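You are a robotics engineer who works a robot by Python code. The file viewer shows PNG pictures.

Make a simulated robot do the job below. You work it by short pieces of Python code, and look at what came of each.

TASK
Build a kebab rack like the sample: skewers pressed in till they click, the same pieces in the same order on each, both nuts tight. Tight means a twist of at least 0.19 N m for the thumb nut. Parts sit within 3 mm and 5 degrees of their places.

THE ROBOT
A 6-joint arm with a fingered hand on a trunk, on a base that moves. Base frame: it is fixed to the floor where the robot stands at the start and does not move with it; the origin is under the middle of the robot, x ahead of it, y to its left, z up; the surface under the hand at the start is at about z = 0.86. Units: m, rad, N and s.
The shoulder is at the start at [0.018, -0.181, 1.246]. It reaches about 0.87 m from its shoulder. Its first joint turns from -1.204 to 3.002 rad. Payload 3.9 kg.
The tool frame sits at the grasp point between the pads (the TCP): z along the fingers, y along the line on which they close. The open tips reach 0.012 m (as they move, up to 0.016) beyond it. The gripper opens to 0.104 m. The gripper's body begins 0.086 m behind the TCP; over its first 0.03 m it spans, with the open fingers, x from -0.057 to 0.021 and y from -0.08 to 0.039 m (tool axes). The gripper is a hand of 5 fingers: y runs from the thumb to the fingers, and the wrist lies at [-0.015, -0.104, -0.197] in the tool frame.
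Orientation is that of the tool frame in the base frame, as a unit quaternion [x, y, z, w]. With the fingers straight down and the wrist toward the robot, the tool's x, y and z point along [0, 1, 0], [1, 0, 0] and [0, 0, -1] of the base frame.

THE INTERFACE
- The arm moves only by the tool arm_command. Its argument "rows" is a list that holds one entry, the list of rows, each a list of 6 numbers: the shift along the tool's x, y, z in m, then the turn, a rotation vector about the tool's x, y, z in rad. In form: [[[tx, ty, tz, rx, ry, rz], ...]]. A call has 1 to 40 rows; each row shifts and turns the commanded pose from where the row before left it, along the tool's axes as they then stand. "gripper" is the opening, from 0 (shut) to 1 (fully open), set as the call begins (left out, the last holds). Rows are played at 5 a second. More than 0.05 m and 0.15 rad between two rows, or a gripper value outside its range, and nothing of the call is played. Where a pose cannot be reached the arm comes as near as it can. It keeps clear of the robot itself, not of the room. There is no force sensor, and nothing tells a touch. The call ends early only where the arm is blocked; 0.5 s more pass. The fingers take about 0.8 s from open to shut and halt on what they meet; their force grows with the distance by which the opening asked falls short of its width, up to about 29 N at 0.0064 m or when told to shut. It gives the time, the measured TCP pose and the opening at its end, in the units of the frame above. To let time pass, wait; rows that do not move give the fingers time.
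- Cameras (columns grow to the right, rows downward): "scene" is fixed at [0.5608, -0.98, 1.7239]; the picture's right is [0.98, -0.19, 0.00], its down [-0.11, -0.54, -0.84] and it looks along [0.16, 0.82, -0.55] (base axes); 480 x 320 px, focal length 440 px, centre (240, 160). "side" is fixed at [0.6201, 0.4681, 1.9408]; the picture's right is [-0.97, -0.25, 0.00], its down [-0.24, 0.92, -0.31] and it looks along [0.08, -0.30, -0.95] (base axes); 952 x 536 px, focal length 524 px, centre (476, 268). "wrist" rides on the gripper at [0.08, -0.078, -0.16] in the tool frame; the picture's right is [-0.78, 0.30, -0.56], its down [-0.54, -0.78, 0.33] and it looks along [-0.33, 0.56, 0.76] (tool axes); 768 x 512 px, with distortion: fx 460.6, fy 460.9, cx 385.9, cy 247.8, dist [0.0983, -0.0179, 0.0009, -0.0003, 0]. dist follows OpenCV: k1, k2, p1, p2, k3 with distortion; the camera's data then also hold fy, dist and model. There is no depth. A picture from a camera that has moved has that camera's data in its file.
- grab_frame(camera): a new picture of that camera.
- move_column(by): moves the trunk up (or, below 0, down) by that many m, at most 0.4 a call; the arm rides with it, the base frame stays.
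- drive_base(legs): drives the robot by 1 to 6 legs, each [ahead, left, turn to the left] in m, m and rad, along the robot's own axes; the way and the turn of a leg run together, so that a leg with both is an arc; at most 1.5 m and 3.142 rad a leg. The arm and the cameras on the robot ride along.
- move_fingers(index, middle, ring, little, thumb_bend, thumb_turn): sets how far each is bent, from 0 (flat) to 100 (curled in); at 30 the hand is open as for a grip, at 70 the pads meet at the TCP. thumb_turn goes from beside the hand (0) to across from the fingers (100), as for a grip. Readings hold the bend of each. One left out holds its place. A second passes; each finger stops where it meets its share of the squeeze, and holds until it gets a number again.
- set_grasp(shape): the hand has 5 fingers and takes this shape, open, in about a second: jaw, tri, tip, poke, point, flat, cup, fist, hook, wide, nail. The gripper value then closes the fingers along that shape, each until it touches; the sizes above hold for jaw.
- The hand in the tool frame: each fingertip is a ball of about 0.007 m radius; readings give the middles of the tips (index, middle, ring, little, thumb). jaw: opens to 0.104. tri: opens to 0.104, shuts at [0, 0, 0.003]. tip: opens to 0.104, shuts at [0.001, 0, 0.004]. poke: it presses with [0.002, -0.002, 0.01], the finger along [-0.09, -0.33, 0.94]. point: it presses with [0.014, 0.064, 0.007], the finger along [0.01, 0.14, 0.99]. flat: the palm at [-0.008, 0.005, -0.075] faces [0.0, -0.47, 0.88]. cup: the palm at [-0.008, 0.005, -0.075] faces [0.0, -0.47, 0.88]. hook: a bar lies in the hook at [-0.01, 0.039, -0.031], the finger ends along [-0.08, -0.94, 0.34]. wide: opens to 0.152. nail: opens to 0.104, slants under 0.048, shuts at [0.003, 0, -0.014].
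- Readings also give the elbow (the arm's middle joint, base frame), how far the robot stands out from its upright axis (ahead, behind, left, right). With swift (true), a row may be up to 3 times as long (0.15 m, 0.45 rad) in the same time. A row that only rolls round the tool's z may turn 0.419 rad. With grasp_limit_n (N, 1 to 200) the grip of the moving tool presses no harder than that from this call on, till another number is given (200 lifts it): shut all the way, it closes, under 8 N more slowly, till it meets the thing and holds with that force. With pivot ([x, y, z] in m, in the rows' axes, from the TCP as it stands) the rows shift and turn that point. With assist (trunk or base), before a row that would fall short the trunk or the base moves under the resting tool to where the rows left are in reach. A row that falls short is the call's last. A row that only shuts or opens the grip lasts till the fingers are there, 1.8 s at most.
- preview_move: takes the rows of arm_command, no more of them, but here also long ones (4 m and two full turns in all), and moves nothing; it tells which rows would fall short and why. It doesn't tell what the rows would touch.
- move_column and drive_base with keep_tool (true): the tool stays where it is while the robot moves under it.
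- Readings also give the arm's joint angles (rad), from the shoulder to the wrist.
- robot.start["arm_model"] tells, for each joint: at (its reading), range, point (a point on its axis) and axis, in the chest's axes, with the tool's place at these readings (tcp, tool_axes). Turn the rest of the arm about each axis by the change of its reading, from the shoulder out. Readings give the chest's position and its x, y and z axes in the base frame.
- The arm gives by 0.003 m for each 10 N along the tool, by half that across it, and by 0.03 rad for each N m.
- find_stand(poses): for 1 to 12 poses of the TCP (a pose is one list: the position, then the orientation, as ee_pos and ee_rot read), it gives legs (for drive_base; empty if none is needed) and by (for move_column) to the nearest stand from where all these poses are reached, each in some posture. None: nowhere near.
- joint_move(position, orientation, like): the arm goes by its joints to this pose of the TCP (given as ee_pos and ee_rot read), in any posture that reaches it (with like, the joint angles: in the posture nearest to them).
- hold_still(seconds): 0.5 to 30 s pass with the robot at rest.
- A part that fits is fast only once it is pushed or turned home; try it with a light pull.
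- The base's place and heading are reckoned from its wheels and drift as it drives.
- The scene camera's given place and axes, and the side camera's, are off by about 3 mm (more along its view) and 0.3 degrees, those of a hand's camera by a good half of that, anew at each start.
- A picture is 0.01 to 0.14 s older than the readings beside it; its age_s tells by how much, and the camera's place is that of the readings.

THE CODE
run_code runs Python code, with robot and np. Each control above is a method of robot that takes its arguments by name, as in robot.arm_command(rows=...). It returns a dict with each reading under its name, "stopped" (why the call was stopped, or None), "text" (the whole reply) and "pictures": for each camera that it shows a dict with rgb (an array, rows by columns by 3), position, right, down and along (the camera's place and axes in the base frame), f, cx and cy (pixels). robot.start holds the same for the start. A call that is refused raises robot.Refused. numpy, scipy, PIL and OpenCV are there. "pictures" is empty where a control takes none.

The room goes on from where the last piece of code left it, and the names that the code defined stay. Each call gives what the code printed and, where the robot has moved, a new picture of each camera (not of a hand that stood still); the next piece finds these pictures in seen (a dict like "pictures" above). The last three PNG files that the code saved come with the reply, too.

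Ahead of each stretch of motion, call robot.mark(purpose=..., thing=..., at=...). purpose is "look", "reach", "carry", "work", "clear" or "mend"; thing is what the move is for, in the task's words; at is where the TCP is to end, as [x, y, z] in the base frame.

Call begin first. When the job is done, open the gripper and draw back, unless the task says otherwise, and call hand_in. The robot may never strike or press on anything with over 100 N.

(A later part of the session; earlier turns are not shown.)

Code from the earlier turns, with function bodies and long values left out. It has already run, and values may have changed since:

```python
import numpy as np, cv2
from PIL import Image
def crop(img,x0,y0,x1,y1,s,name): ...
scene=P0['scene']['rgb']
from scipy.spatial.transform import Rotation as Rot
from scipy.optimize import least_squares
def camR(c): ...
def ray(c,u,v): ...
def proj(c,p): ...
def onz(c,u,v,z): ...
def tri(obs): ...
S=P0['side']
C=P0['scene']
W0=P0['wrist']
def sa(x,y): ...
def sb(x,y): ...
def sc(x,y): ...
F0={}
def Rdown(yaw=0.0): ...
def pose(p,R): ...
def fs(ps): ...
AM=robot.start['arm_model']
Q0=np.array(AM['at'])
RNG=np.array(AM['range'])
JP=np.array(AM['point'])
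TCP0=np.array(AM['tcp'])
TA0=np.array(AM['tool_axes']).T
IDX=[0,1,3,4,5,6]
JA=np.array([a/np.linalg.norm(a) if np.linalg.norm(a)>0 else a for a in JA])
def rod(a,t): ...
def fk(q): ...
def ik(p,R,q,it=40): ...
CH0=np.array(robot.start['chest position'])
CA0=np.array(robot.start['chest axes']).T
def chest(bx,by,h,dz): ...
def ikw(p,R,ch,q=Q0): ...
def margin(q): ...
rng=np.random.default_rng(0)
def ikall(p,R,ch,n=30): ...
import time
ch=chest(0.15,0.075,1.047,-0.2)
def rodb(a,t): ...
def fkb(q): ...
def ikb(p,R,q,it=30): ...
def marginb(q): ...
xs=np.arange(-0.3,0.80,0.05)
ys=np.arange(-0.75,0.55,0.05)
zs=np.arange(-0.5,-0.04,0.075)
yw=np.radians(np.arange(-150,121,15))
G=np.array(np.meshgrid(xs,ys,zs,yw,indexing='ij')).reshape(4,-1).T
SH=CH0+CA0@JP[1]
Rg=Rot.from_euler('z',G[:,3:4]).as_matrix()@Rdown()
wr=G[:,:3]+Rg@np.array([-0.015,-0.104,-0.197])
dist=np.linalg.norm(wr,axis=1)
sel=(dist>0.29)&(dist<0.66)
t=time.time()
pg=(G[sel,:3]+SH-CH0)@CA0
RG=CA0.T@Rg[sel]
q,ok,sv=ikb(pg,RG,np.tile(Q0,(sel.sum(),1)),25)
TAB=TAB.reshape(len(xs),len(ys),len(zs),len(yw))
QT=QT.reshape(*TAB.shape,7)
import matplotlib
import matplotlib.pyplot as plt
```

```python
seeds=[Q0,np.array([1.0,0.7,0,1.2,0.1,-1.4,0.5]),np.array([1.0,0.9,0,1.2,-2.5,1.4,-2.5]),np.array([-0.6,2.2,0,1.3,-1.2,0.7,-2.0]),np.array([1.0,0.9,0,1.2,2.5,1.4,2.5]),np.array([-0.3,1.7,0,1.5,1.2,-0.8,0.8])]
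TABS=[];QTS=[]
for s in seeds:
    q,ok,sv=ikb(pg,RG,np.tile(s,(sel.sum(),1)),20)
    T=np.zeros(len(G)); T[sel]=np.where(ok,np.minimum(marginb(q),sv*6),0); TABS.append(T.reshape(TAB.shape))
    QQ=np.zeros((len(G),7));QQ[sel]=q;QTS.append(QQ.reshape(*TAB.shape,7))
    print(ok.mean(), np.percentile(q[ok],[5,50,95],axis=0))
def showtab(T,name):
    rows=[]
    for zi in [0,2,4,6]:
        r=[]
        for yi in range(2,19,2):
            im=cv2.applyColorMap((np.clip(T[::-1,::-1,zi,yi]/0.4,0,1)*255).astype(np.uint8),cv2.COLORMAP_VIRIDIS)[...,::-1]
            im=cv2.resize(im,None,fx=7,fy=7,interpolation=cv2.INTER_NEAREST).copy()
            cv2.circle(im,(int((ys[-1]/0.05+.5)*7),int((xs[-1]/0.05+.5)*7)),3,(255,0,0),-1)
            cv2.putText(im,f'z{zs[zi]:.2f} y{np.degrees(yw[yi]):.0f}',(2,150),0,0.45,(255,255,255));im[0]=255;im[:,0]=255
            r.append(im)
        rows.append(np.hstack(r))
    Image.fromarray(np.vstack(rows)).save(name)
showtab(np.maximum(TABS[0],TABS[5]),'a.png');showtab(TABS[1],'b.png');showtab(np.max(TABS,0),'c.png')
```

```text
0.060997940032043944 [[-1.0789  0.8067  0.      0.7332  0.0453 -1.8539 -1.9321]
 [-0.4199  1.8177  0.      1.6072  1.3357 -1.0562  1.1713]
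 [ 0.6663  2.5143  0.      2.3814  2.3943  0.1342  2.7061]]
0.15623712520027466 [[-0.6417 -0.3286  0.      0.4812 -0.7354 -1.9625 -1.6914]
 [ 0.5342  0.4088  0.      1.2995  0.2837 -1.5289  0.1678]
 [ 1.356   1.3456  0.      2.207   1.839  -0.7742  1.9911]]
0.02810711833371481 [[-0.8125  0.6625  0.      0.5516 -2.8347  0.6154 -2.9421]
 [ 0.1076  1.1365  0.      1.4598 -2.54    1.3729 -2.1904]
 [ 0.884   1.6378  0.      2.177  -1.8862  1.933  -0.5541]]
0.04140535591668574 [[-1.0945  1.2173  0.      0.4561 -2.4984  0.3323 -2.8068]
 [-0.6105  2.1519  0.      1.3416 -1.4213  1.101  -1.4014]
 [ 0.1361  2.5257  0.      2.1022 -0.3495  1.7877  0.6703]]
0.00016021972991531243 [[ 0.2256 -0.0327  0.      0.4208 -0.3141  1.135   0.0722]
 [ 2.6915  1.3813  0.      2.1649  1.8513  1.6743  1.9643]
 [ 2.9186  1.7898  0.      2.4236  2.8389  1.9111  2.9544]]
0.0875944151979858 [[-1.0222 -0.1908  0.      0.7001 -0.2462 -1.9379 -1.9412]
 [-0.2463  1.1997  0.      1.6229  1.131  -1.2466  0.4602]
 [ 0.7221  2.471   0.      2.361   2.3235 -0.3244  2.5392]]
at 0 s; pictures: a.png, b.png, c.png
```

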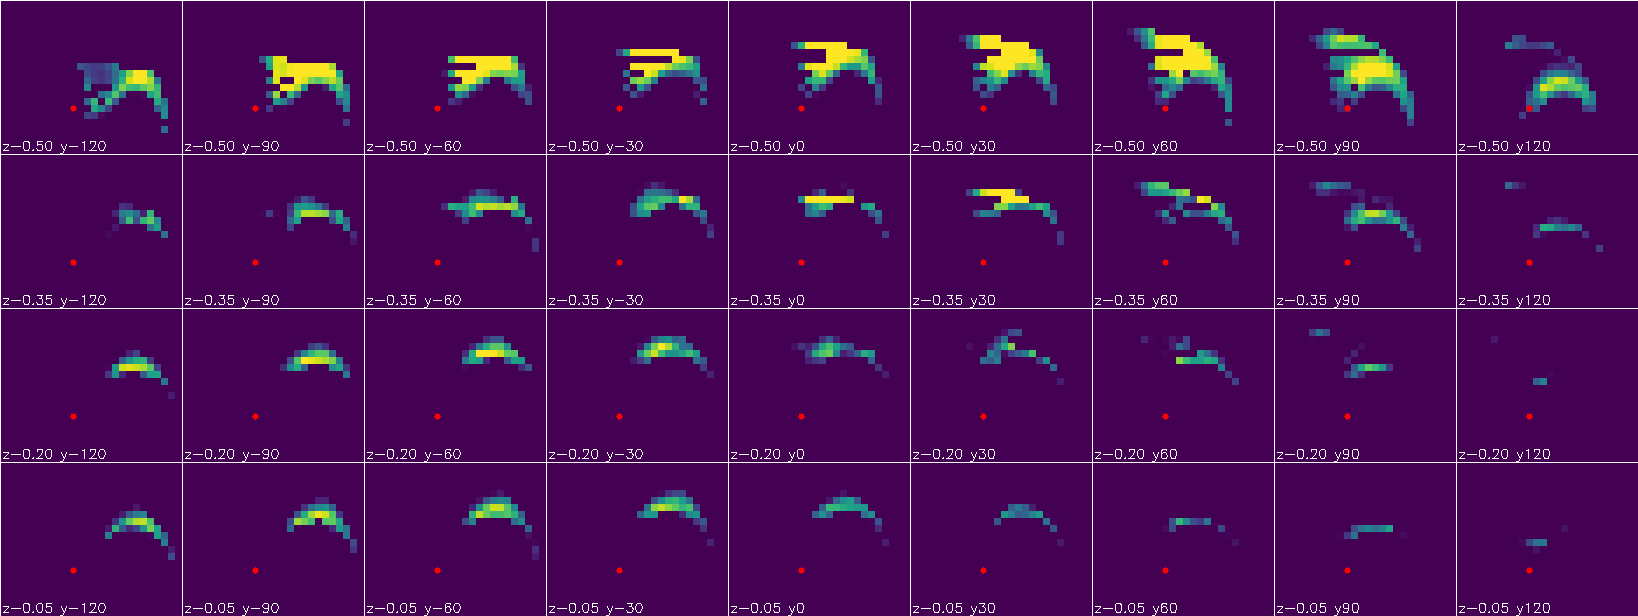

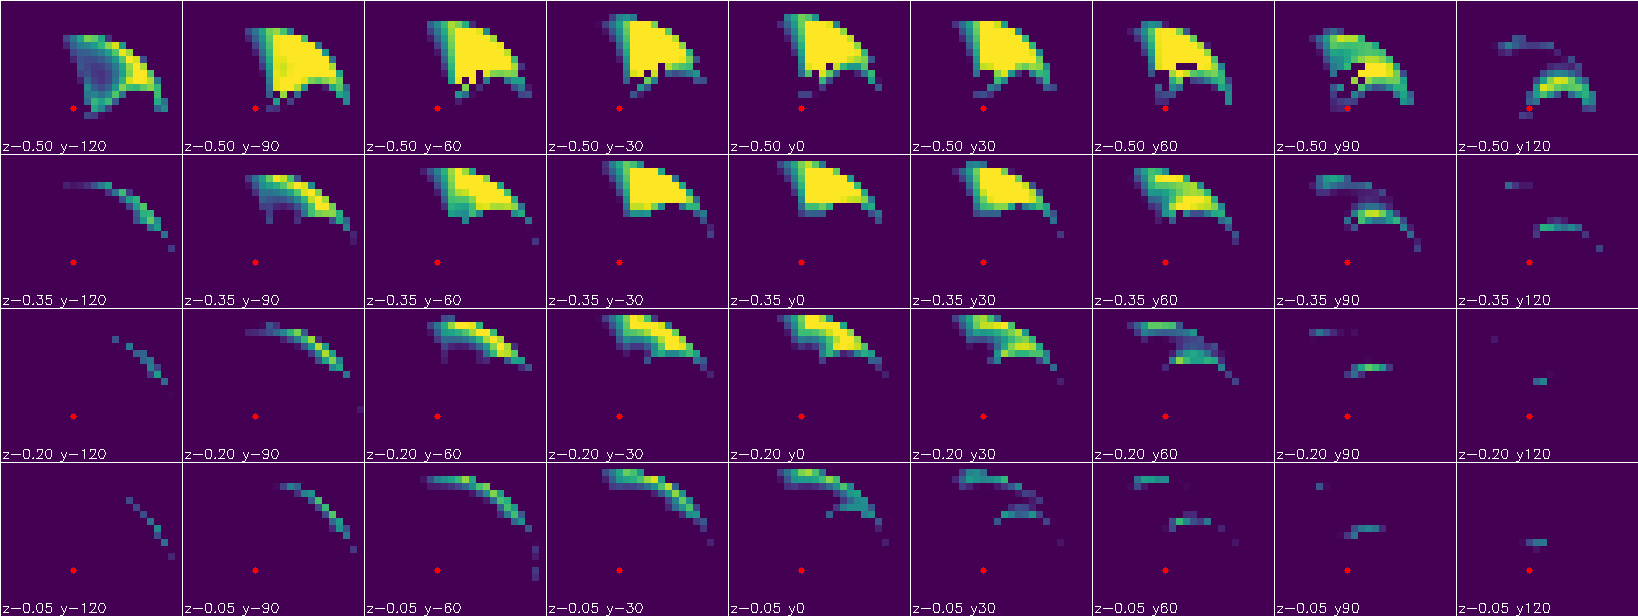

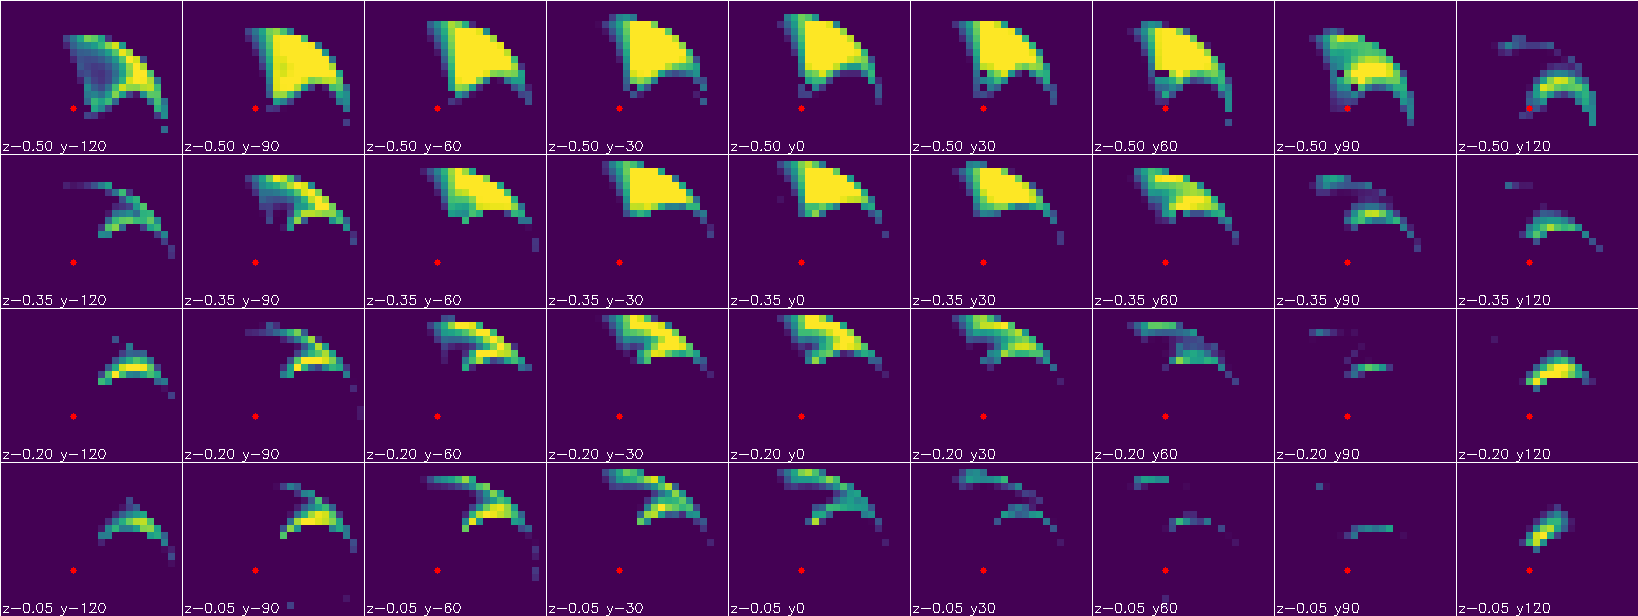

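```python
print('floor wall', onz(S,800,535,0), onz(C,70,290,0), onz(C,130,281,0))
QD=np.array([0.6,0.4,0,1.3,0.2,-1.5,0.2])
def score(stands,tg):
    # tg: list of (name,xy,zs,yaws)
    Ps=[];Rs=[];ix=[]
    for si,s in enumerate(stands):
        c,A=chest(*s)
        for ti,(n,xy,zz,yy) in enumerate(tg):
            for yi,y in enumerate(yy):
                for z in zz:
                    Ps.append(A.T@(np.r_[xy,z]-c));Rs.append(A.T@RD[y]);ix.append((si,ti,yi))
    Ps=np.array(Ps);Rs=np.array(Rs);ix=np.array(ix)
    q,ok,sv=ikb(Ps,Rs,np.tile(QD,(len(Ps),1)),14)
    m=np.where(ok,np.minimum(marginb(q),sv*6),0)
    out=np.full((len(stands),len(tg),12),9.0); np.minimum.at(out,tuple(ix.T),m); out[out>8]=0
    return out
RD={y:Rdown(np.radians(y)) for y in range(-180,181,5)}
pk=['w1','g3','b2','p3','g2','y2','p2','n1','n2','y1','w2','r2','p1','g1','b1','r1','y3','b3']
tg=[(k,F0[k][:2],[0.876,0.93],[-15,15,45]) for k in pk]+[(k,F0[k][:2],[0.92,0.98],[-15,15,45]) for k in ['sk1c','sk4c']]+[(k,F0[k][:2],[0.92,1.02],[-20,5,30]) for k in ['so1','so4']]
stands=[(bx,by,np.radians(h),dz) for bx in [0.06,0.12] for by in [0.15,0.2,0.25,0.3] for h in [0,10,20,30,40] for dz in [0.03,0.065,0.10]]
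t=time.time();sc_=score(stands,tg).max(2);print(time.time()-t)
val=(sc_>0.1).sum(1)+np.minimum(sc_[:,-2:].min(1),0.2)*100
print([t[0] for t in tg])
for i in np.argsort(-val)[:14]: print(np.array(stands[i]),(sc_[i]*100).astype(int))
```

```text
floor wall [-0.5068  0.499  -0.    ] [0.0206 0.6186 0.    ] [0.3103 0.6198 0.    ]
3.5426385402679443
['w1', 'g3', 'b2', 'p3', 'g2', 'y2', 'p2', 'n1', 'n2', 'y1', 'w2', 'r2', 'p1', 'g1', 'b1', 'r1', 'y3', 'b3', 'sk1c', 'sk4c', 'so1', 'so4']
[0.06   0.15   0.3491 0.1   ] [46 29 11 15 32 41  0  0  0  0  0  0  0  0  0  0  0  0  0  0 22 44]
[0.06   0.25   0.1745 0.1   ] [49 32 14 15 23 40  0  0  0  0  0  0  0  0  0  0  0  0  0  0 46 53]
[0.06   0.3    0.1745 0.1   ] [61 43 26 24 30 47  0  0  0  0  0  0  0  0  0  0  0  0  8  0 39 52]
[0.06   0.3    0.1745 0.065 ] [53 43 25 23 41 49  0  0  0  0  0  0  0  0  0  0  0  0  7  0 32 46]
[0.06   0.3    0.1745 0.03  ] [51 43 24 23 41 50  0  9  0  0  0  0  0  0  0  0  0  0  6  0 28 41]
[0.06   0.25   0.1745 0.03  ] [43 31 11 12 31 43  0  0  0  0  0  0  0  0  0  0  0  0  0  0 34 39]
[0.06   0.25   0.1745 0.065 ] [50 31 13 13 31 40  0  0  0  0  0  0  0  0  0  0  0  0  0  0 39 46]
[0.12   0.2    0.1745 0.1   ] [34 13  0  0 18 38  0 11  0  0  0  0  0  0  0  0  0  0  0  0 29 35]
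[0.12 0.3  0.   0.03] [32 17  0  0 18 39  9 16  0  0  0  0  0  0  0  0  0  0  0  0 42 30]
[0.12   0.2    0.1745 0.065 ] [34 12  0  0 16 38  2 15  0  0  0  0  0  0  0  0  0  0  0  0 19 30]
[0.06  0.3   0.    0.065] [40 23  6  6 13 31  0  0  0  0  0  0  0  0  0  0  0  0  0  0 56 37]
[0.06   0.2    0.1745 0.065 ] [38 20  2  5 23 33  0  0  0  0  0  0  0  0  0  0  0  0  0  0 45 34]
[0.06 0.25 0.   0.03] [28 11  0  0 14 21  0  0  0  0  0  0  0  0  0  0  0  0  0  0 45 27]
[0.06 0.3  0.   0.1 ] [40 24  7  7 14 20  0  0  0  0  0  0  0  0  0  0  0  0  0  0 63 46]
at 0 s; pictures: none, as the robot has not moved
```

```python
hs=list(range(-10,81,10))
for bx,by,dz in [(0.11,0.22,0.09),(0.11,0.22,0.04),(0.11,0.12,0.06),(0.12,0.17,0.0)]:
    st=[(bx,by,np.radians(h),dz) for h in hs]
    tg2=[(k,F0[k][:2],[0.876,0.93],[-15,15,45,75]) for k in pk]+[(k,F0[k][:2],[0.92,0.99],[-15,15,45,75]) for k in ['sk1c','sk4c']]+[(k,F0[k][:2],[0.92,1.02],[-20,5,30]) for k in ['so1','so4']]
    s=score(st,tg2).max(2)
    print((bx,by,dz));print('    ',' '.join(f'{t[0]:>4}' for t in tg2))
    for h,r in zip(hs,s): print(f'{h:4d}',' '.join(f'{int(v*100):4d}' for v in r))
```

```text
(0.11, 0.22, 0.09)
       w1   g3   b2   p3   g2   y2   p2   n1   n2   y1   w2   r2   p1   g1   b1   r1   y3   b3 sk1c sk4c  so1  so4
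 -10   10    0    0    0    0    0    0    0    0    0    0    0    0    0    0    0    0    0    0    0   46   24
   0   28   12    0    0    6   24    0    0    0    0    0    0    0    0    0    0    0    0    0    0   55   32
  10   41   30   12   13   27   43    0   14    0    0    0    0    0    0    0    0    0    0    0    0   25   38
  20   58   41   33   32   48   64   30   35    2   12    0    0    0    0    0    0    0    0   15   22    0   24
  30   54   62   44   48   63   73   50   53   21   44    0    0    0    0    0    0    0    0   29   41    0    0
  40   45   50   52   64   68   55   63   70   44   56   38   26    0    0    0    0    0    0   41   61    0    0
  50    6   36   38   58   49   29   73   64   52   58   51   48   25    0    0    0    0    0   44   67    0    0
  60    0    1   25   34   28    0   49   47   48   34   51   56   34    0    0    0   11    0   31   53    0    0
  70    0    0    0   11    0    0   25    0   35    0   31   49   11    0   11   22   28    0    2   32    0    0
  80    0    0    0    0    0    0    0    0   10    0    0   13    0    0    4    2   24    0    0    0    0    0
(0.11, 0.22, 0.04)
       w1   g3   b2   p3   g2   y2   p2   n1   n2   y1   w2   r2   p1   g1   b1   r1   y3   b3 sk1c sk4c  so1  so4
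 -10    8    0    0    0    0    6    0    0    0    0    0    0    0    0    0    0    0    0    0    0   32   11
   0   20   10    0    0    8   23    0    0    0    0    0    0    0    0    0    0    0    0    0    0   47   18
  10   37   25   10   11   30   43   13   23    0    0    0    0    0    0    0    0    0    0    0    0    7   32
  20   46   41   23   31   42   53   31   41    0   37    0    0    0    0    0    0    0    0   13   21    0    8
  30   44   49   39   41   54   62   51   62   20   55   30    9    0    0    0    0    0    0   19   41    0    0
  40   30   40   42   51   57   41   65   67   33   62   50   43   23    0    0    0    0    0   26   52    0    0
  50    0   21   27   43   33    0   60   55   42   54   58   57   38    0    0    0    0    0   35   55    0    0
  60    0    0    9   14    0    0   36   33   31   11   50   57   30    0   19   27   32    0   19   44    0    0
  70    0    0    0    0    0    0    0    0   23    0    1   42    0   10   21   29   32    0    0   19    0    0
  80    0    0    0    0    0    0    0    0    0    0    0    0    0    0    0    0    0   17    0    0    0    0
(0.11, 0.12, 0.06)
       w1   g3   b2   p3   g2   y2   p2   n1   n2   y1   w2   r2   p1   g1   b1   r1   y3   b3 sk1c sk4c  so1  so4
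 -10    0    0    0    0    0    0    0    0    0    0    0    0    0    0    0    0    0    0    0    0   29    0
   0    5    0    0    0    0    5    0    0    0    0    0    0    0    0    0    0    0    0    0    0   32   13
  10   24    8    0    0    5   28    0    0    0    0    0    0    0    0    0    0    0    0    0    0   33   20
  20   34   27    8   12   31   46    0   15    0    0    0    0    0    0    0    0    0    0    0    0    0   22
  30   51   39   29   31   51   61   34   43    3   33    0    0    0    0    0    0    0    0   15   24    0    9
  40   46   54   42   49   63   63   53   60   22   53    0    0    0    0    0    0    0    0   32   44    0    0
  50   29   47   50   59   62   43   65   68   45   61   40   16   25    0    0    0    0    0   37   63    0    0
  60    6   27   39   50   43   16   64   58   56   53   51   42   36    0    0    0    0    0   44   63    0    0
  70    0    0   19   31   19    0   41   39   45   15   46   50   28    0    9   13    8    0   19   49    0    0
  80    0    0    0    0    0    0    9    0   30    0   18   41    0    0   11   20   25    0    0   26    0    0
(0.12, 0.17, 0.0)
       w1   g3   b2   p3   g2   y2   p2   n1   n2   y1   w2   r2   p1   g1   b1   r1   y3   b3 sk1c sk4c  so1  so4
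 -10    0    0    0    0    0    0    0    0    0    0    0    0    0    0    0    0    0    0    0    0   18    1
   0   12    0    0    0    3   20    0    0    0    0    0    0    0    0    0    0    0    0    0    0   32    7
  10   23   16    0    0   20   31    5   13    0    9    0    0    0    0    0    0    0    0    0    0   19    6
  20   28   23   15   18   32   42   21   31    0   37    0    0    0    0    0    0    0    0    0   12    0    7
  30   47   31   21   27   42   48   42   51    5   57   33    0    0    0    0    0    0    0   11   37    0    0
  40   22   42   32   36   48   44   55   55   24   62   53   41   37    0    0    0    0    0   18   46    0    0
  50    2   24   23   44   42   22   59   52   32   50   61   57   45    0   12   16   11    0   27   43    0    0
  60    0    0   13   30   18    0   45   26   32   25   47   60   34   16   30   34   36    0   20   45    0    0
  70    0    0    0    8    0    0   20    0   12    0   24   37    5   17   25   32   35    0    0    7    0    0
  80    0    0    0    0    0    0    0    0    0    0    0    0    0    0    0    0   16   20    0    0    0    0
at 0 s; pictures: none, as the robot has not moved
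```

```python
def Rz(a): return Rot.from_euler('z',a).as_matrix()
stM=(0.11,0.22,np.radians(45),0.06)
tw=np.array([0.785,0.365,1.05]); Rw=Rdown(np.radians(65))
qv,ok=ikw(tw,Rw,chest(*stM),QD); print(qv,ok)
ch=chest(0,0,0,0.06)
for s in np.linspace(0,1,11):
    q=Q0+(qv-Q0)*s; p,R,pts,_=fk(q)
    print(round(s,1),ch[0]+ch[1]@p,(ch[1]@R)[:,2],'elbow',ch[0]+ch[1]@pts[2],'wrist',ch[0]+ch[1]@pts[4])
for z in [1.05,1.0,0.93]:
    print(z,ikw([0.79,0.376,z],Rw,chest(*stM),QD))
```

```text
[ 0.7056  0.5116  0.      1.5268  0.7181 -1.5938 -0.3   ] True
0.0 [ 0.4786 -0.3087  1.1283] [ 0.     -0.0021 -1.0001] elbow [ 0.1272 -0.4404  1.4831] wrist [ 0.3742 -0.3234  1.3256]
0.1 [ 0.5009 -0.3681  1.1633] [ 0.1251 -0.0703 -0.9897] elbow [ 0.0933 -0.4719  1.4483] wrist [ 0.372  -0.3655  1.3461]
0.2 [ 0.5098 -0.4261  1.1866] [ 0.2036 -0.1347 -0.9698] elbow [ 0.0675 -0.4947  1.4042] wrist [ 0.3663 -0.406   1.357 ]
0.3 [ 0.5096 -0.4777  1.195 ] [ 0.2377 -0.1848 -0.9537] elbow [ 0.0519 -0.5082  1.3537] wrist [ 0.3602 -0.4428  1.3578]
0.4 [ 0.5056 -0.5176  1.1879] [ 0.2358 -0.2117 -0.9486] elbow [ 0.048  -0.5119  1.3   ] wrist [ 0.3569 -0.4733  1.349 ]
0.5 [ 0.5031 -0.5418  1.1674] [ 0.2089 -0.2112 -0.9549] elbow [ 0.056  -0.5058  1.247 ] wrist [ 0.3591 -0.4954  1.3322]
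0.6 [ 0.5059 -0.5471  1.1381] [ 0.1676 -0.1849 -0.9684] elbow [ 0.0752 -0.4899  1.1981] wrist [ 0.369  -0.5072  1.3104]
0.7 [ 0.5162 -0.5321  1.1058] [ 0.1204 -0.1399 -0.9829] elbow [ 0.1041 -0.4649  1.1567] wrist [ 0.3877 -0.5069  1.2871]
0.8 [ 0.5337 -0.4969  1.0769] [ 0.0732 -0.0869 -0.9936] elbow [ 0.1403 -0.4313  1.1253] wrist [ 0.4148 -0.4933  1.2663]
0.9 [ 0.5562 -0.4434  1.0569] [ 0.0313 -0.0372 -0.9989] elbow [ 0.1804 -0.3903  1.106 ] wrist [ 0.4488 -0.4659  1.2519]
1.0 [ 0.5799 -0.3748  1.05  ] [-0.      0.     -1.0001] elbow [ 0.2212 -0.3431  1.0996] wrist [ 0.4868 -0.4246  1.2472]
1.05 (array([ 0.7437,  0.4772,  0.    ,  1.475 ,  0.682 , -1.5899, -0.3237]), True)
1.0 (array([ 0.6712,  0.4598,  0.    ,  1.4285,  0.6703, -1.4816, -0.3665]), True)
0.93 (array([ 0.6066,  0.4237,  0.    ,  1.3127,  0.6537, -1.3229, -0.4474]), True)
at 0 s; pictures: none, as the robot has not moved
```

```python
LOG=[];PICS=[]
cur=dict(robot.start)
def upd(r):
    global cur
    cur=r; LOG.append({k:v for k,v in r.items() if k not in('pictures',)})
    if r.get('stopped'): print('STOPPED',r['stopped'])
    return r
def curpose(): return np.array(cur['ee_pos']),Rot.from_quat(cur['ee_rot']).as_matrix()
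def quat(R): return [float(x) for x in Rot.from_matrix(R).as_quat()]
def fl(v): return [float(x) for x in v]
st=(0.047,0.23,np.radians(45))
tw=np.array([0.785,0.365,1.06])
pl=Rz(-st[2])@(tw-[st[0],st[1],0]); Rl=Rdown(np.radians(20))
qv,ok=ikw(pl,Rl,chest(0,0,0,0.06),QD); print(pl,qv,ok)
robot.mark(purpose='reach',thing='skewer',at=fl(tw))
r=upd(robot.move_column(by=0.06)); print(r['text'])
r=upd(robot.joint_move(position=fl(pl),orientation=quat(Rl),like=fl(qv))); print(r['text'])
```

```text
[ 0.6173 -0.4264  1.06  ] [ 0.9215  0.5163  0.      1.1642  0.7007 -1.5294 -0.4927] True
time_s: 1.4
ee_pos: [0.4797, -0.3126, 1.1239]
ee_rot: [0.707, 0.707, 0.0, -0.001]
gripper_width: 0.1036
shape: jaw
bend: [30.0, 30.0, 30.0, 30.0, 30.0, 97.0]
fingertips: [[0.0063, 0.0576, 0.0029], [-0.0114, 0.0585, 0.0045], [-0.028, 0.0594, 0.0003], [-0.0433, 0.0565, -0.0191], [0.0003, -0.0592, 0.0019]]
joint angles: [-0.428, 2.272, 0.0, 2.196, 0.93, -0.466, 1.459]
elbow: [0.1299, -0.4354, 1.4874]
trunk travel left (down, up): [-0.41, 0.047]
robot x, y, heading: [-0.0011, -0.0003, -0.001]
stands out: [0.556, 0.284, 0.284, 0.519]
chest position: [-0.028, -0.0035, 1.3055]
chest axes: [[1.0, 0.0, -0.008], [0.0, 1.0, 0.0035], [0.008, -0.0035, 1.0]]
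time_s: 6.6
ee_pos: [0.6175, -0.4268, 1.0599]
ee_rot: [0.573, 0.819, -0.001, -0.001]
gripper_width: 0.1037
shape: jaw
bend: [30.0, 30.0, 30.0, 30.0, 30.0, 97.0]
fingertips: [[0.0063, 0.0576, 0.0029], [-0.0114, 0.0585, 0.0045], [-0.028, 0.0594, 0.0003], [-0.0433, 0.0565, -0.0191], [0.0003, -0.0592, 0.0019]]
joint angles: [0.909, 0.501, 0.0, 1.154, 0.681, -1.529, -0.496]
elbow: [0.2591, -0.3369, 1.1521]
trunk travel left (down, up): [-0.41, 0.047]
robot x, y, heading: [-0.0011, -0.0003, -0.001]
stands out: [0.695, 0.284, 0.284, 0.522]
chest position: [-0.0268, -0.0045, 1.3072]
chest axes: [[1.0, 0.0001, -0.0083], [0.0, 1.0, 0.0033], [0.0083, -0.0033, 1.0]]
at 7 s; pictures: scene, wrist, side
```

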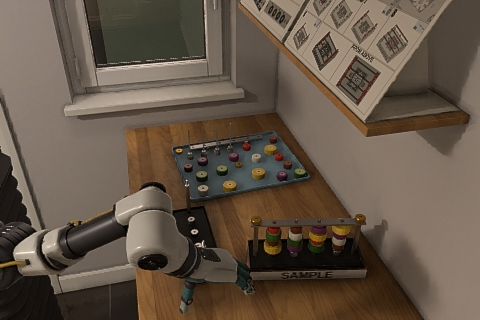

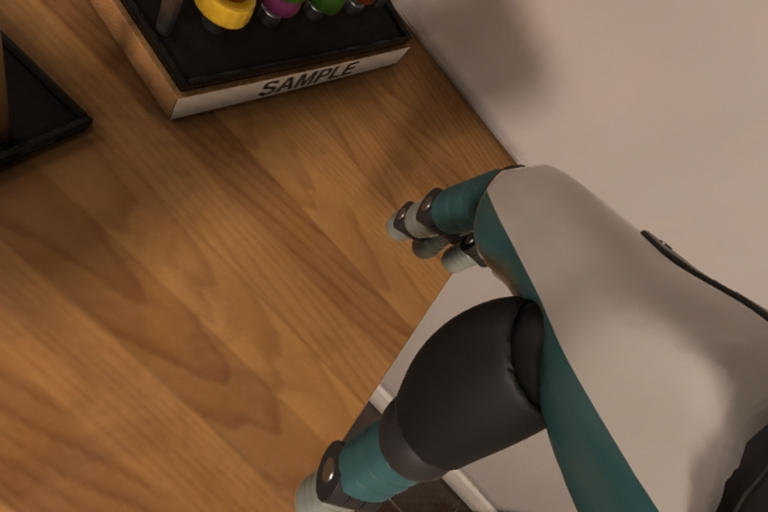

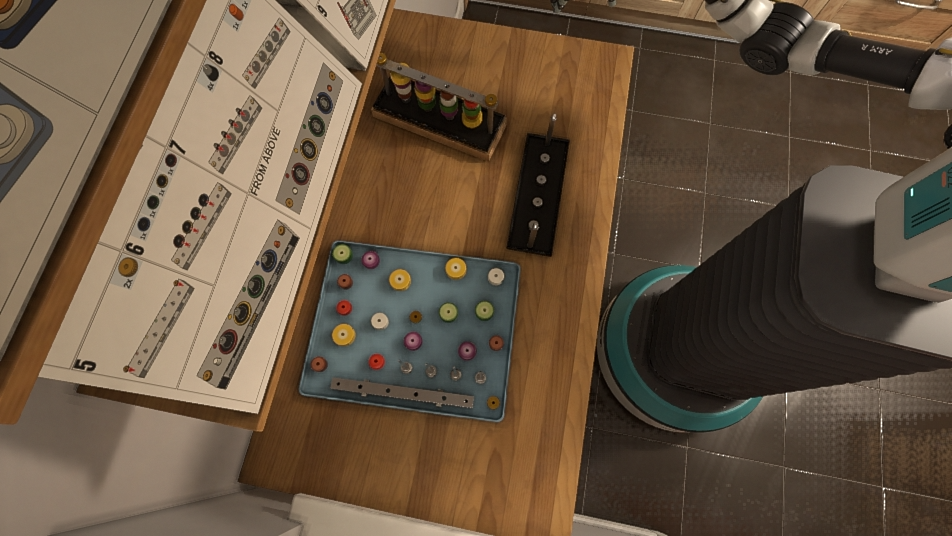

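```python
PICS.append(('start',W0)); PICS.append(('p1',seen['wrist']))
r=upd(robot.drive_base(legs=[[0.135,0.20,float(np.radians(45))]])); print(r['text']); print(r['pictures'].keys())
```

```text
time_s: 9.6
ee_pos: [0.7855, 0.3695, 1.0598]
ee_rot: [0.217, 0.976, 0.0, 0.0]
gripper_width: 0.1037
shape: jaw
bend: [30.0, 30.0, 30.0, 30.0, 30.0, 97.0]
fingertips: [[0.0063, 0.0576, 0.0029], [-0.0114, 0.0585, 0.0045], [-0.028, 0.0594, 0.0003], [-0.0433, 0.0565, -0.0191], [0.0003, -0.0592, 0.0019]]
joint angles: [0.911, 0.501, 0.0, 1.15, 0.681, -1.529, -0.496]
elbow: [0.4719, 0.1755, 1.154]
trunk travel left (down, up): [-0.411, 0.047]
robot x, y, heading: [0.0473, 0.2346, 0.788]
stands out: [0.696, 0.311, 0.284, 0.522]
chest position: [0.032, 0.2133, 1.3078]
chest axes: [[0.7077, 0.7064, -0.0087], [-0.7065, 0.7078, 0.0029], [0.0082, 0.0041, 1.0]]
dict_keys([])
at 10 s; pictures: scene, wrist, side
```

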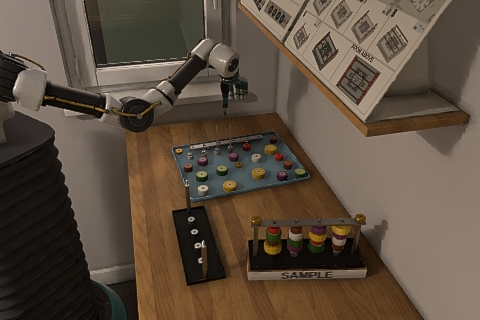

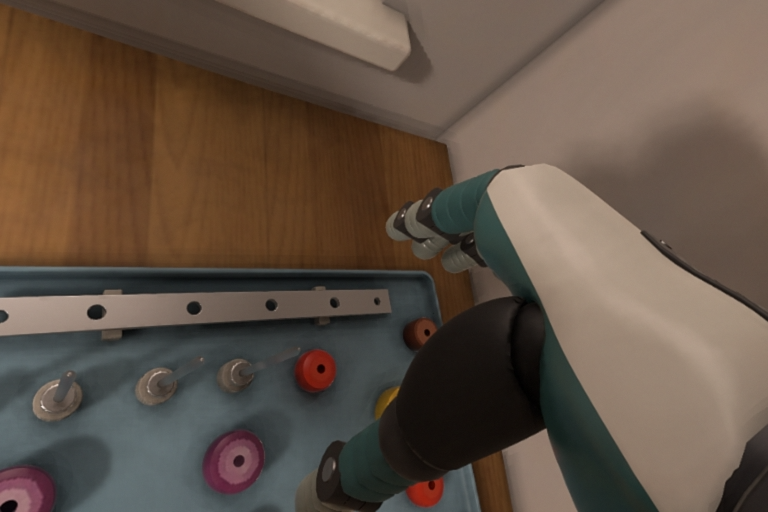

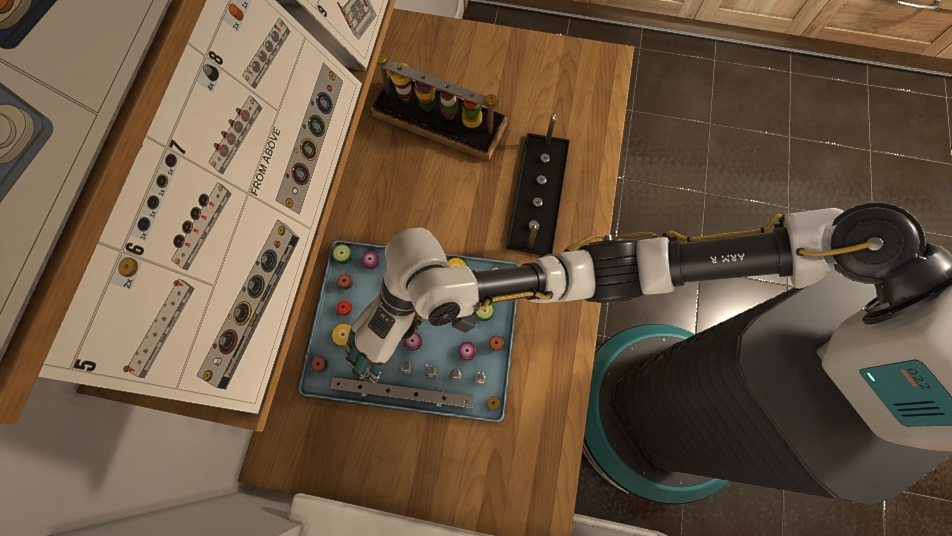

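```python
W=seen['wrist']; PICS.append(('sk_a',W)); print({a:b for a,b in W.items() if a!='rgb'})
def cropg(img,x0,y0,x1,y1,s,name,gam=1.0,grid=0):
    c=img[y0:y1,x0:x1]
    c=cv2.resize(c,None,fx=s,fy=s,interpolation=cv2.INTER_CUBIC)
    if gam!=1: c=(255*(c/255.)**gam).astype(np.uint8)
    c=c.copy()
    if grid:
        for x in range((x0//grid+1)*grid,x1,grid):
            X=int((x-x0+.5)*s); cv2.line(c,(X,0),(X,8),(255,255,0),1); cv2.putText(c,str(x),(X-12,20),0,0.4,(255,255,0))
        for y in range((y0//grid+1)*grid,y1,grid):
            Y=int((y-y0+.5)*s); cv2.line(c,(0,Y),(8,Y),(255,255,0),1); cv2.putText(c,str(y),(10,Y+4),0,0.4,(255,255,0))
    if name: Image.fromarray(c).save(name)
    return c
cropg(W['rgb'],20,280,350,440,4,'a.png',0.8,20)
cropg(scene,180,120,240,165,16,'b.png',0.7,10)
cropg(PICS[1][1]['rgb'],150,0,400,60,5,'c.png',0.6,20)
for k in ['sk4tip','sk3tip','sk2tip','sk4c','r2','p2','barR']: print(k,proj(W,F0[k]))
```

```text
{'position': array([0.6801, 0.3335, 1.2198]), 'right': array([ 0.8292, -0.0585,  0.556 ]), 'down': array([ 0.1563, -0.9306, -0.3312]), 'along': array([ 0.5367,  0.3616, -0.7623]), 'f': 460.6, 'cx': 385.9, 'cy': 247.8, 'fy': 460.9, 'dist': array([ 0.0983, -0.0179,  0.0009, -0.0003,  0.    ]), 'model': 'radial', 'age_s': 0.028}
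sk4tip [306.4784 350.558 ]
sk3tip [210.4961 361.5279]
sk2tip [ 80.0551 377.653 ]
sk4c [246.5569 374.3362]
r2 [326.2717 369.9498]
p2 [245.2954 462.3995]
barR [381.1099 302.5604]
at 10 s; pictures: a.png, b.png, c.png
```

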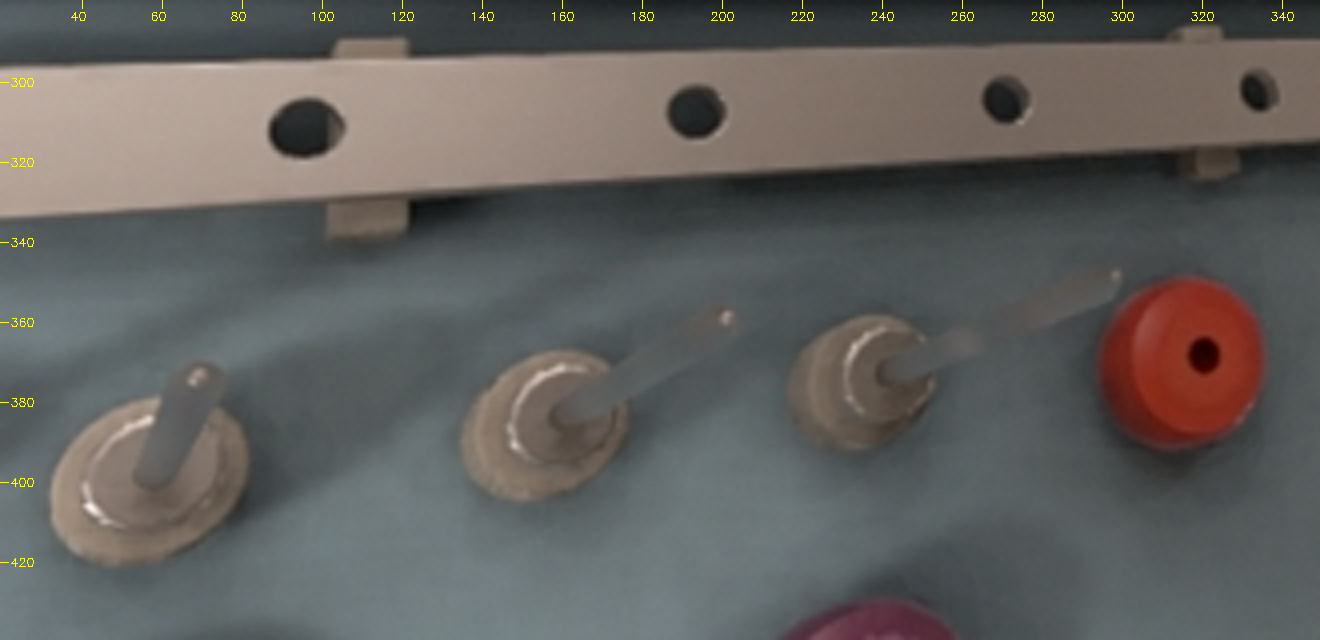

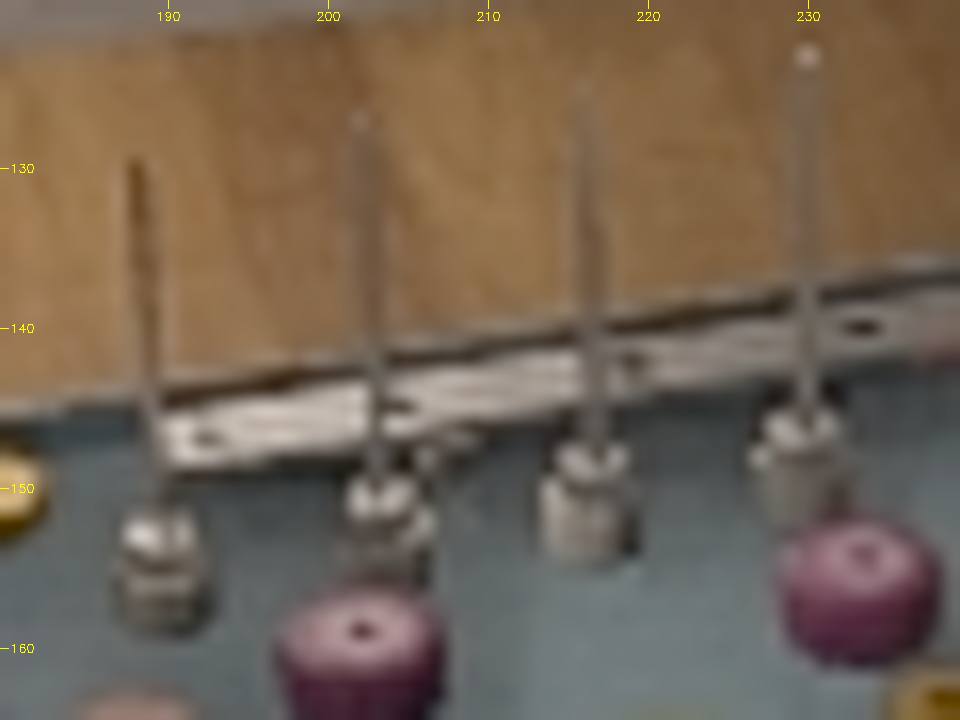

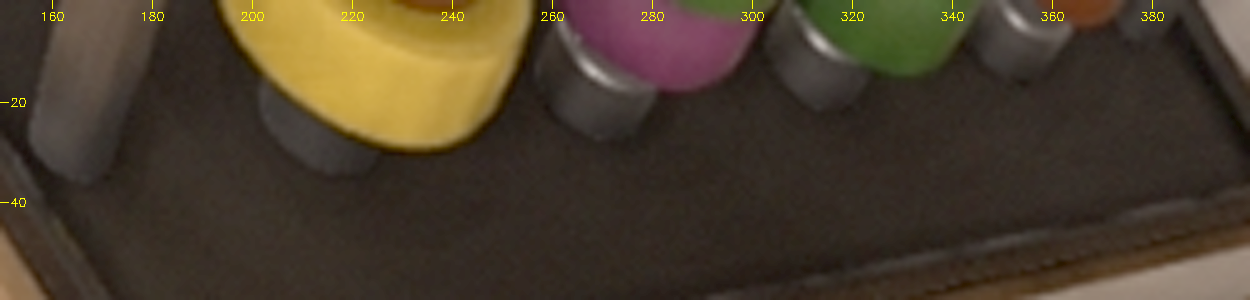

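```python
from scipy.ndimage import map_coordinates, gaussian_filter
def sample(c,P,order=1,img=None):
    sh=P.shape[:-1]; uv=proj(c,P.reshape(-1,3)).reshape(-1,2)
    im=c['rgb'] if img is None else img
    o=np.stack([map_coordinates(im[...,k].astype(float),[uv[:,1],uv[:,0]],order=order,mode='constant',cval=0) for k in range(3)],-1)
    return o.reshape(*sh,3)
def ortho(c,p,half=0.03,n=300,gam=0.8):
    s=np.linspace(-half,half,n); A,B=np.meshgrid(s,s)
    P=np.stack([p[0]-B,p[1]-A,np.full_like(A,p[2])],-1)  # up=+x, left=+y
    uv=proj(c,P.reshape(-1,3)).reshape(n,n,2).astype(np.float32)
    o=cv2.remap(c['rgb'],uv[...,0],uv[...,1],cv2.INTER_CUBIC)
    return (255*(o/255.)**gam).astype(np.uint8)
def o2px(p0,p,half,n): return (int(round(((p0[1]-p[1])/half+1)/2*(n-1)*16)),int(round(((p0[0]-p[0])/half+1)/2*(n-1)*16)))
def drawc(im,p0,p,r,half,col=(0,255,255)):
    n=im.shape[0]; cv2.circle(im,o2px(p0,p,half,n),int(r/half/2*(n-1)*16),col,1,cv2.LINE_AA,4); return im
def circfit(c,p,r,win=0.0015,sign=0,fixr=False,arc=None,it=3,N=72):
    # fit a level circle at height p[2]; sign +1: brighter outside
    p=np.array(p,float); th=np.linspace(0,2*np.pi,N,endpoint=False) if arc is None else np.linspace(arc[0],arc[1],N)
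    for k in range(it):
        rr=r+np.linspace(-win,win,41)
        P=p+np.stack([np.outer(np.cos(th),rr),np.outer(np.sin(th),rr),np.zeros((len(th),41))],-1)
        I=sample(c,P,1); g=np.gradient(gaussian_filter(I,(0.5,0.00025/(win/20),0),mode='nearest'),axis=1)
        m=np.linalg.norm(g,axis=2) if sign==0 else np.clip(sign*g.sum(2),0,None)
        j=m[:,2:-2].argmax(1)+2; w=m[np.arange(len(th)),j]
        wt=np.clip(m-0.6*w[:,None],0,None)*(np.abs(np.arange(41)-j[:,None])<=max(2,0.0006/(win/20)))
        re=(wt*rr).sum(1)/(wt.sum(1)+1e-9); ok=(w>0.15*np.percentile(w,75))&(wt.sum(1)>0)
        E=p[:2]+np.c_[np.cos(th),np.sin(th)]*re[:,None]; E=E[ok]
        if len(E)<8: return p,r,9
        f=lambda x:(np.linalg.norm(E-x[:2],axis=1)-(r if fixr else x[2]))*1000
        s=least_squares(f,[p[0],p[1],r],loss='cauchy',f_scale=0.15,x_scale=0.001)
        p[:2]=s.x[:2]; r=r if fixr else s.x[2]
        if k==0: win=min(win,0.0015)
    return p,r,float(np.median(np.abs(s.fun)))
def findhole(c,p,r=0.003,half=0.012):
    n=int(2*half/0.0003)|1; im=ortho(c,p,half,n,1.0).astype(float).sum(2); res=2*half/(n-1)
    L=np.log(im+30); d=gaussian_filter(L,r*0.55/res)-gaussian_filter(L,r*1.2/res)
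    m=int(r/res); d=d[m:-m,m:-m]; i,j=np.unravel_index(d.argmin(),d.shape); i+=m;j+=m
    q=np.array([p[0]+half-i*res,p[1]+half-j*res,p[2]])
    return circfit(c,q,r,0.0015,+1)
def tile(ims,name,cols=4):
    h=max(i.shape[0] for i in ims);w=max(i.shape[1] for i in ims)
    rows=-(-len(ims)//cols); o=np.zeros((rows*h,min(cols,len(ims))*w,3),np.uint8)
    for k,i in enumerate(ims): o[k//cols*h:k//cols*h+i.shape[0],k%cols*w:k%cols*w+i.shape[1]]=i
    Image.fromarray(o).save(name)
bd=(F0['barR']-F0['barL']);bd[2]=0;bd/=np.linalg.norm(bd);bc=(F0['barR']+F0['barL'])/2
for i,s in enumerate([-0.129,-0.084,-0.028,0.028,0.084,0.129]): F0[f'h{i}']=bc+bd*s
ims=[]
for k,r_ in [('r2',.003),('p2',.003),('b3',.003),('h1',.0045),('h2',.0045),('h3',.0045),('h4',.0045),('h5',.0035)]:
    p,rr,e=findhole(W,F0[k],r_,0.014); print(k,p,(p-F0[k])*1000,round(rr*1000,2),round(e,2))
    ims.append(drawc(ortho(W,p,0.025,250),p,p,rr,0.025))
tile(ims,'a.png')
```

```text
r2 [0.8464 0.3799 0.8855] [-4.892   1.1074  0.    ] 3.42 0.06
p2 [0.7883 0.3219 0.8839] [-4.5193  1.5046  0.    ] 3.47 0.04
b3 [0.9576 0.4147 0.8835] [-4.7838  1.8102  0.    ] 3.33 0.08
h1 [0.6963 0.4149 0.8787] [-4.0712  0.8561  0.    ] 4.76 0.05
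h2 [0.7517 0.4218 0.8787] [-4.2235  0.9234  0.    ] 4.73 0.06
h3 [0.8073 0.4288 0.8787] [-4.1933  1.0784  0.    ] 4.65 0.08
h4 [0.8629 0.4357 0.8787] [-4.1986  1.1694  0.    ] 4.62 0.09
h5 [0.9062 0.441  0.8787] [-5.4852  0.904   0.    ] 3.37 0.1
at 10 s; pictures: a.png
```

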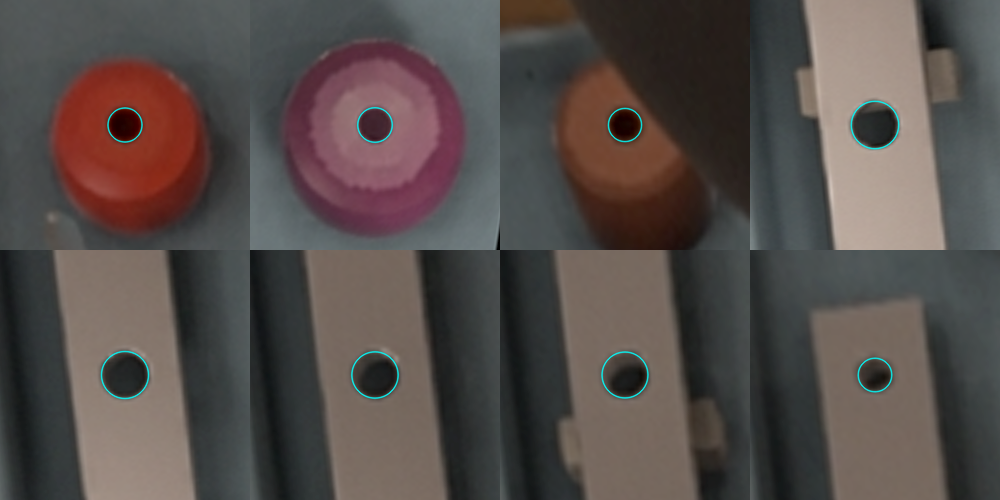

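```python
def path_rows(p0,R0,wps,v=0.035,w=0.12,acc=0.018,blend=0.03,vend=None):
    # wps: list of (p,R); rounded corners, eased start and end
    Ps=[np.array(p0,float)]+[np.array(p,float) for p,_ in wps]; Rs=[R0]+[R for _,R in wps]
    rv=[Rot.from_matrix(R@R0.T).as_rotvec() for R in Rs]
    for i in range(1,len(rv)):
        if np.linalg.norm(rv[i]-rv[i-1])>np.pi: n=np.linalg.norm(rv[i]); rv[i]=rv[i]*(n-2*np.pi)/n
    X=np.c_[Ps,np.array(rv)*(v/w)]
    pts=[X[0]]
    for i in range(1,len(X)-1):
        a,b=X[i]-X[i-1],X[i+1]-X[i]; la,lb=np.linalg.norm(a),np.linalg.norm(b)
        if la<1e-6 or lb<1e-6: continue
        d=min(blend,la/2,lb/2); A=X[i]-a/la*d; B=X[i]+b/lb*d
        for t in np.linspace(0,1,9): pts.append((1-t)**2*A+2*t*(1-t)*X[i]+t*t*B)
    pts.append(X[-1]); pts=np.array(pts)
    dd=np.diff(pts,axis=0); s=np.r_[0,np.cumsum(np.maximum(np.linalg.norm(dd[:,:3],axis=1),np.linalg.norm(dd[:,3:],axis=1))+1e-12)]; L=s[-1]
    n=1
    while True:
        k=np.arange(n); sp=np.minimum(v,np.minimum(acc*(k+1),(vend or acc)+acc*(n-1-k)))
        if sp.sum()>=L: break
        n+=1
    ss=np.cumsum(sp)*L/sp.sum()
    Y=np.stack([np.interp(ss,s,pts[:,j]) for j in range(6)],1)
    return [(y[:3],Rot.from_rotvec(y[3:]/(v/w)).as_matrix()@R0) for y in Y]
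def to_rows(p,R,poses):
    rows=[]
    for pn,Rn in poses:
        rows.append(fl(np.r_[R.T@(pn-p),Rot.from_matrix(R.T@Rn).as_rotvec()])); p,R=pn,Rn
    return rows
CMD=None
def sync():
    global CMD; CMD=curpose()
def chestnow(): return np.array(cur['chest position']),np.array(cur['chest axes']).T
def check(poses,verbose=False):
    q=np.array(cur['joint angles']); ch=chestnow(); mm=9; el=9
    for p,R in poses:
        q,ok=ikw(p,R,ch,q)
        if not ok: return -1,q
        mm=min(mm,margin(q))
    return mm,q
def play(poses,grip=None,lim=None,quiet=False,pad=0):
    global CMD
    m,q=check(poses)
    if m<0.02: raise RuntimeError(f'model says out of reach {m} {q}')
    rows=to_rows(*CMD,poses)+[[0.]*6]*pad; kw={}
    if grip is not None: kw['gripper']=float(grip)
    if lim is not None: kw['grasp_limit_n']=lim
    assert len(rows)<=40
    r=upd(robot.arm_command(rows=[rows],**kw)); CMD=poses[-1]
    p,R=curpose()
    if not quiet: print(f"t={r['time_s']} n={len(rows)} pos",p,'err mm',np.round((p-CMD[0])*1000,1),'rot mrad',np.round(Rot.from_matrix(R@CMD[1].T).as_rotvec()*1000),'w',r['gripper_width'],'marg',round(m,2))
    return r
def go(wps,grip=None,lim=None,quiet=False,pad=0,**k):
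    return play(path_rows(*CMD,wps,**k),grip,lim,quiet,pad)
def wp(tag=''):
    c=robot.grab_frame(camera='wrist')['pictures']['wrist']; c['ee']=curpose(); c['base']=cur['robot x, y, heading']; c['st']=STAND; PICS.append((tag,c)); return c
STAND=1
W['ee']=curpose();W['st']=1
r=upd(robot.set_grasp(shape='tip')); print(r['bend'],r['fingertips'],r['gripper_width'])
sync()
Rs_=Rdown(np.radians(65))
r=go([([0.784,0.3767,1.0],Rs_)],grip=0.3); print(r['bend'],r['fingertips'],r['pictures'].keys()); print(r['text'])
```

```text
[31.0, 90.0, 93.0, 93.0, 30.0, 97.0] [[0.0003, 0.0578, 0.0026], [-0.0089, -0.0032, -0.0422], [-0.0253, -0.0062, -0.0522], [-0.0355, -0.0091, -0.0573], [0.0003, -0.0592, 0.0019]] 0.0979
t=11.7 n=3 pos [0.7843 0.3767 0.9994] err mm [ 0.3  0.  -0.6] rot mrad [ 0.  0. -1.] w 0.0378 marg 0.52
[56.0, 93.0, 95.0, 96.0, 51.0, 100.0] [[0.0001, 0.0242, 0.004], [-0.009, -0.0037, -0.0465], [-0.0252, -0.0067, -0.0552], [-0.0361, -0.0075, -0.0613], [0.0001, -0.0277, 0.0033]] dict_keys([])
time_s: 11.7
ee_pos: [0.7843, 0.3767, 0.9994]
ee_rot: [0.217, 0.976, 0.0, 0.0]
gripper_width: 0.0378
shape: tip
bend: [56.0, 93.0, 95.0, 96.0, 51.0, 100.0]
fingertips: [[0.0001, 0.0242, 0.004], [-0.009, -0.0037, -0.0465], [-0.0252, -0.0067, -0.0552], [-0.0361, -0.0075, -0.0613], [0.0001, -0.0277, 0.0033]]
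joint angles: [0.846, 0.468, 0.0, 1.075, 0.67, -1.4, -0.548]
elbow: [0.46, 0.1791, 1.1343]
joints allow a turn about the tool's z of: [2.094, -0.349]
trunk travel left (down, up): [-0.411, 0.047]
robot x, y, heading: [0.0473, 0.2345, 0.788]
stands out: [0.67, 0.311, 0.284, 0.517]
chest position: [0.0324, 0.2128, 1.3071]
chest axes: [[0.7078, 0.7063, -0.0084], [-0.7063, 0.7079, 0.0033], [0.0083, 0.0035, 1.0]]
at 12 s; pictures: scene, wrist, side
```

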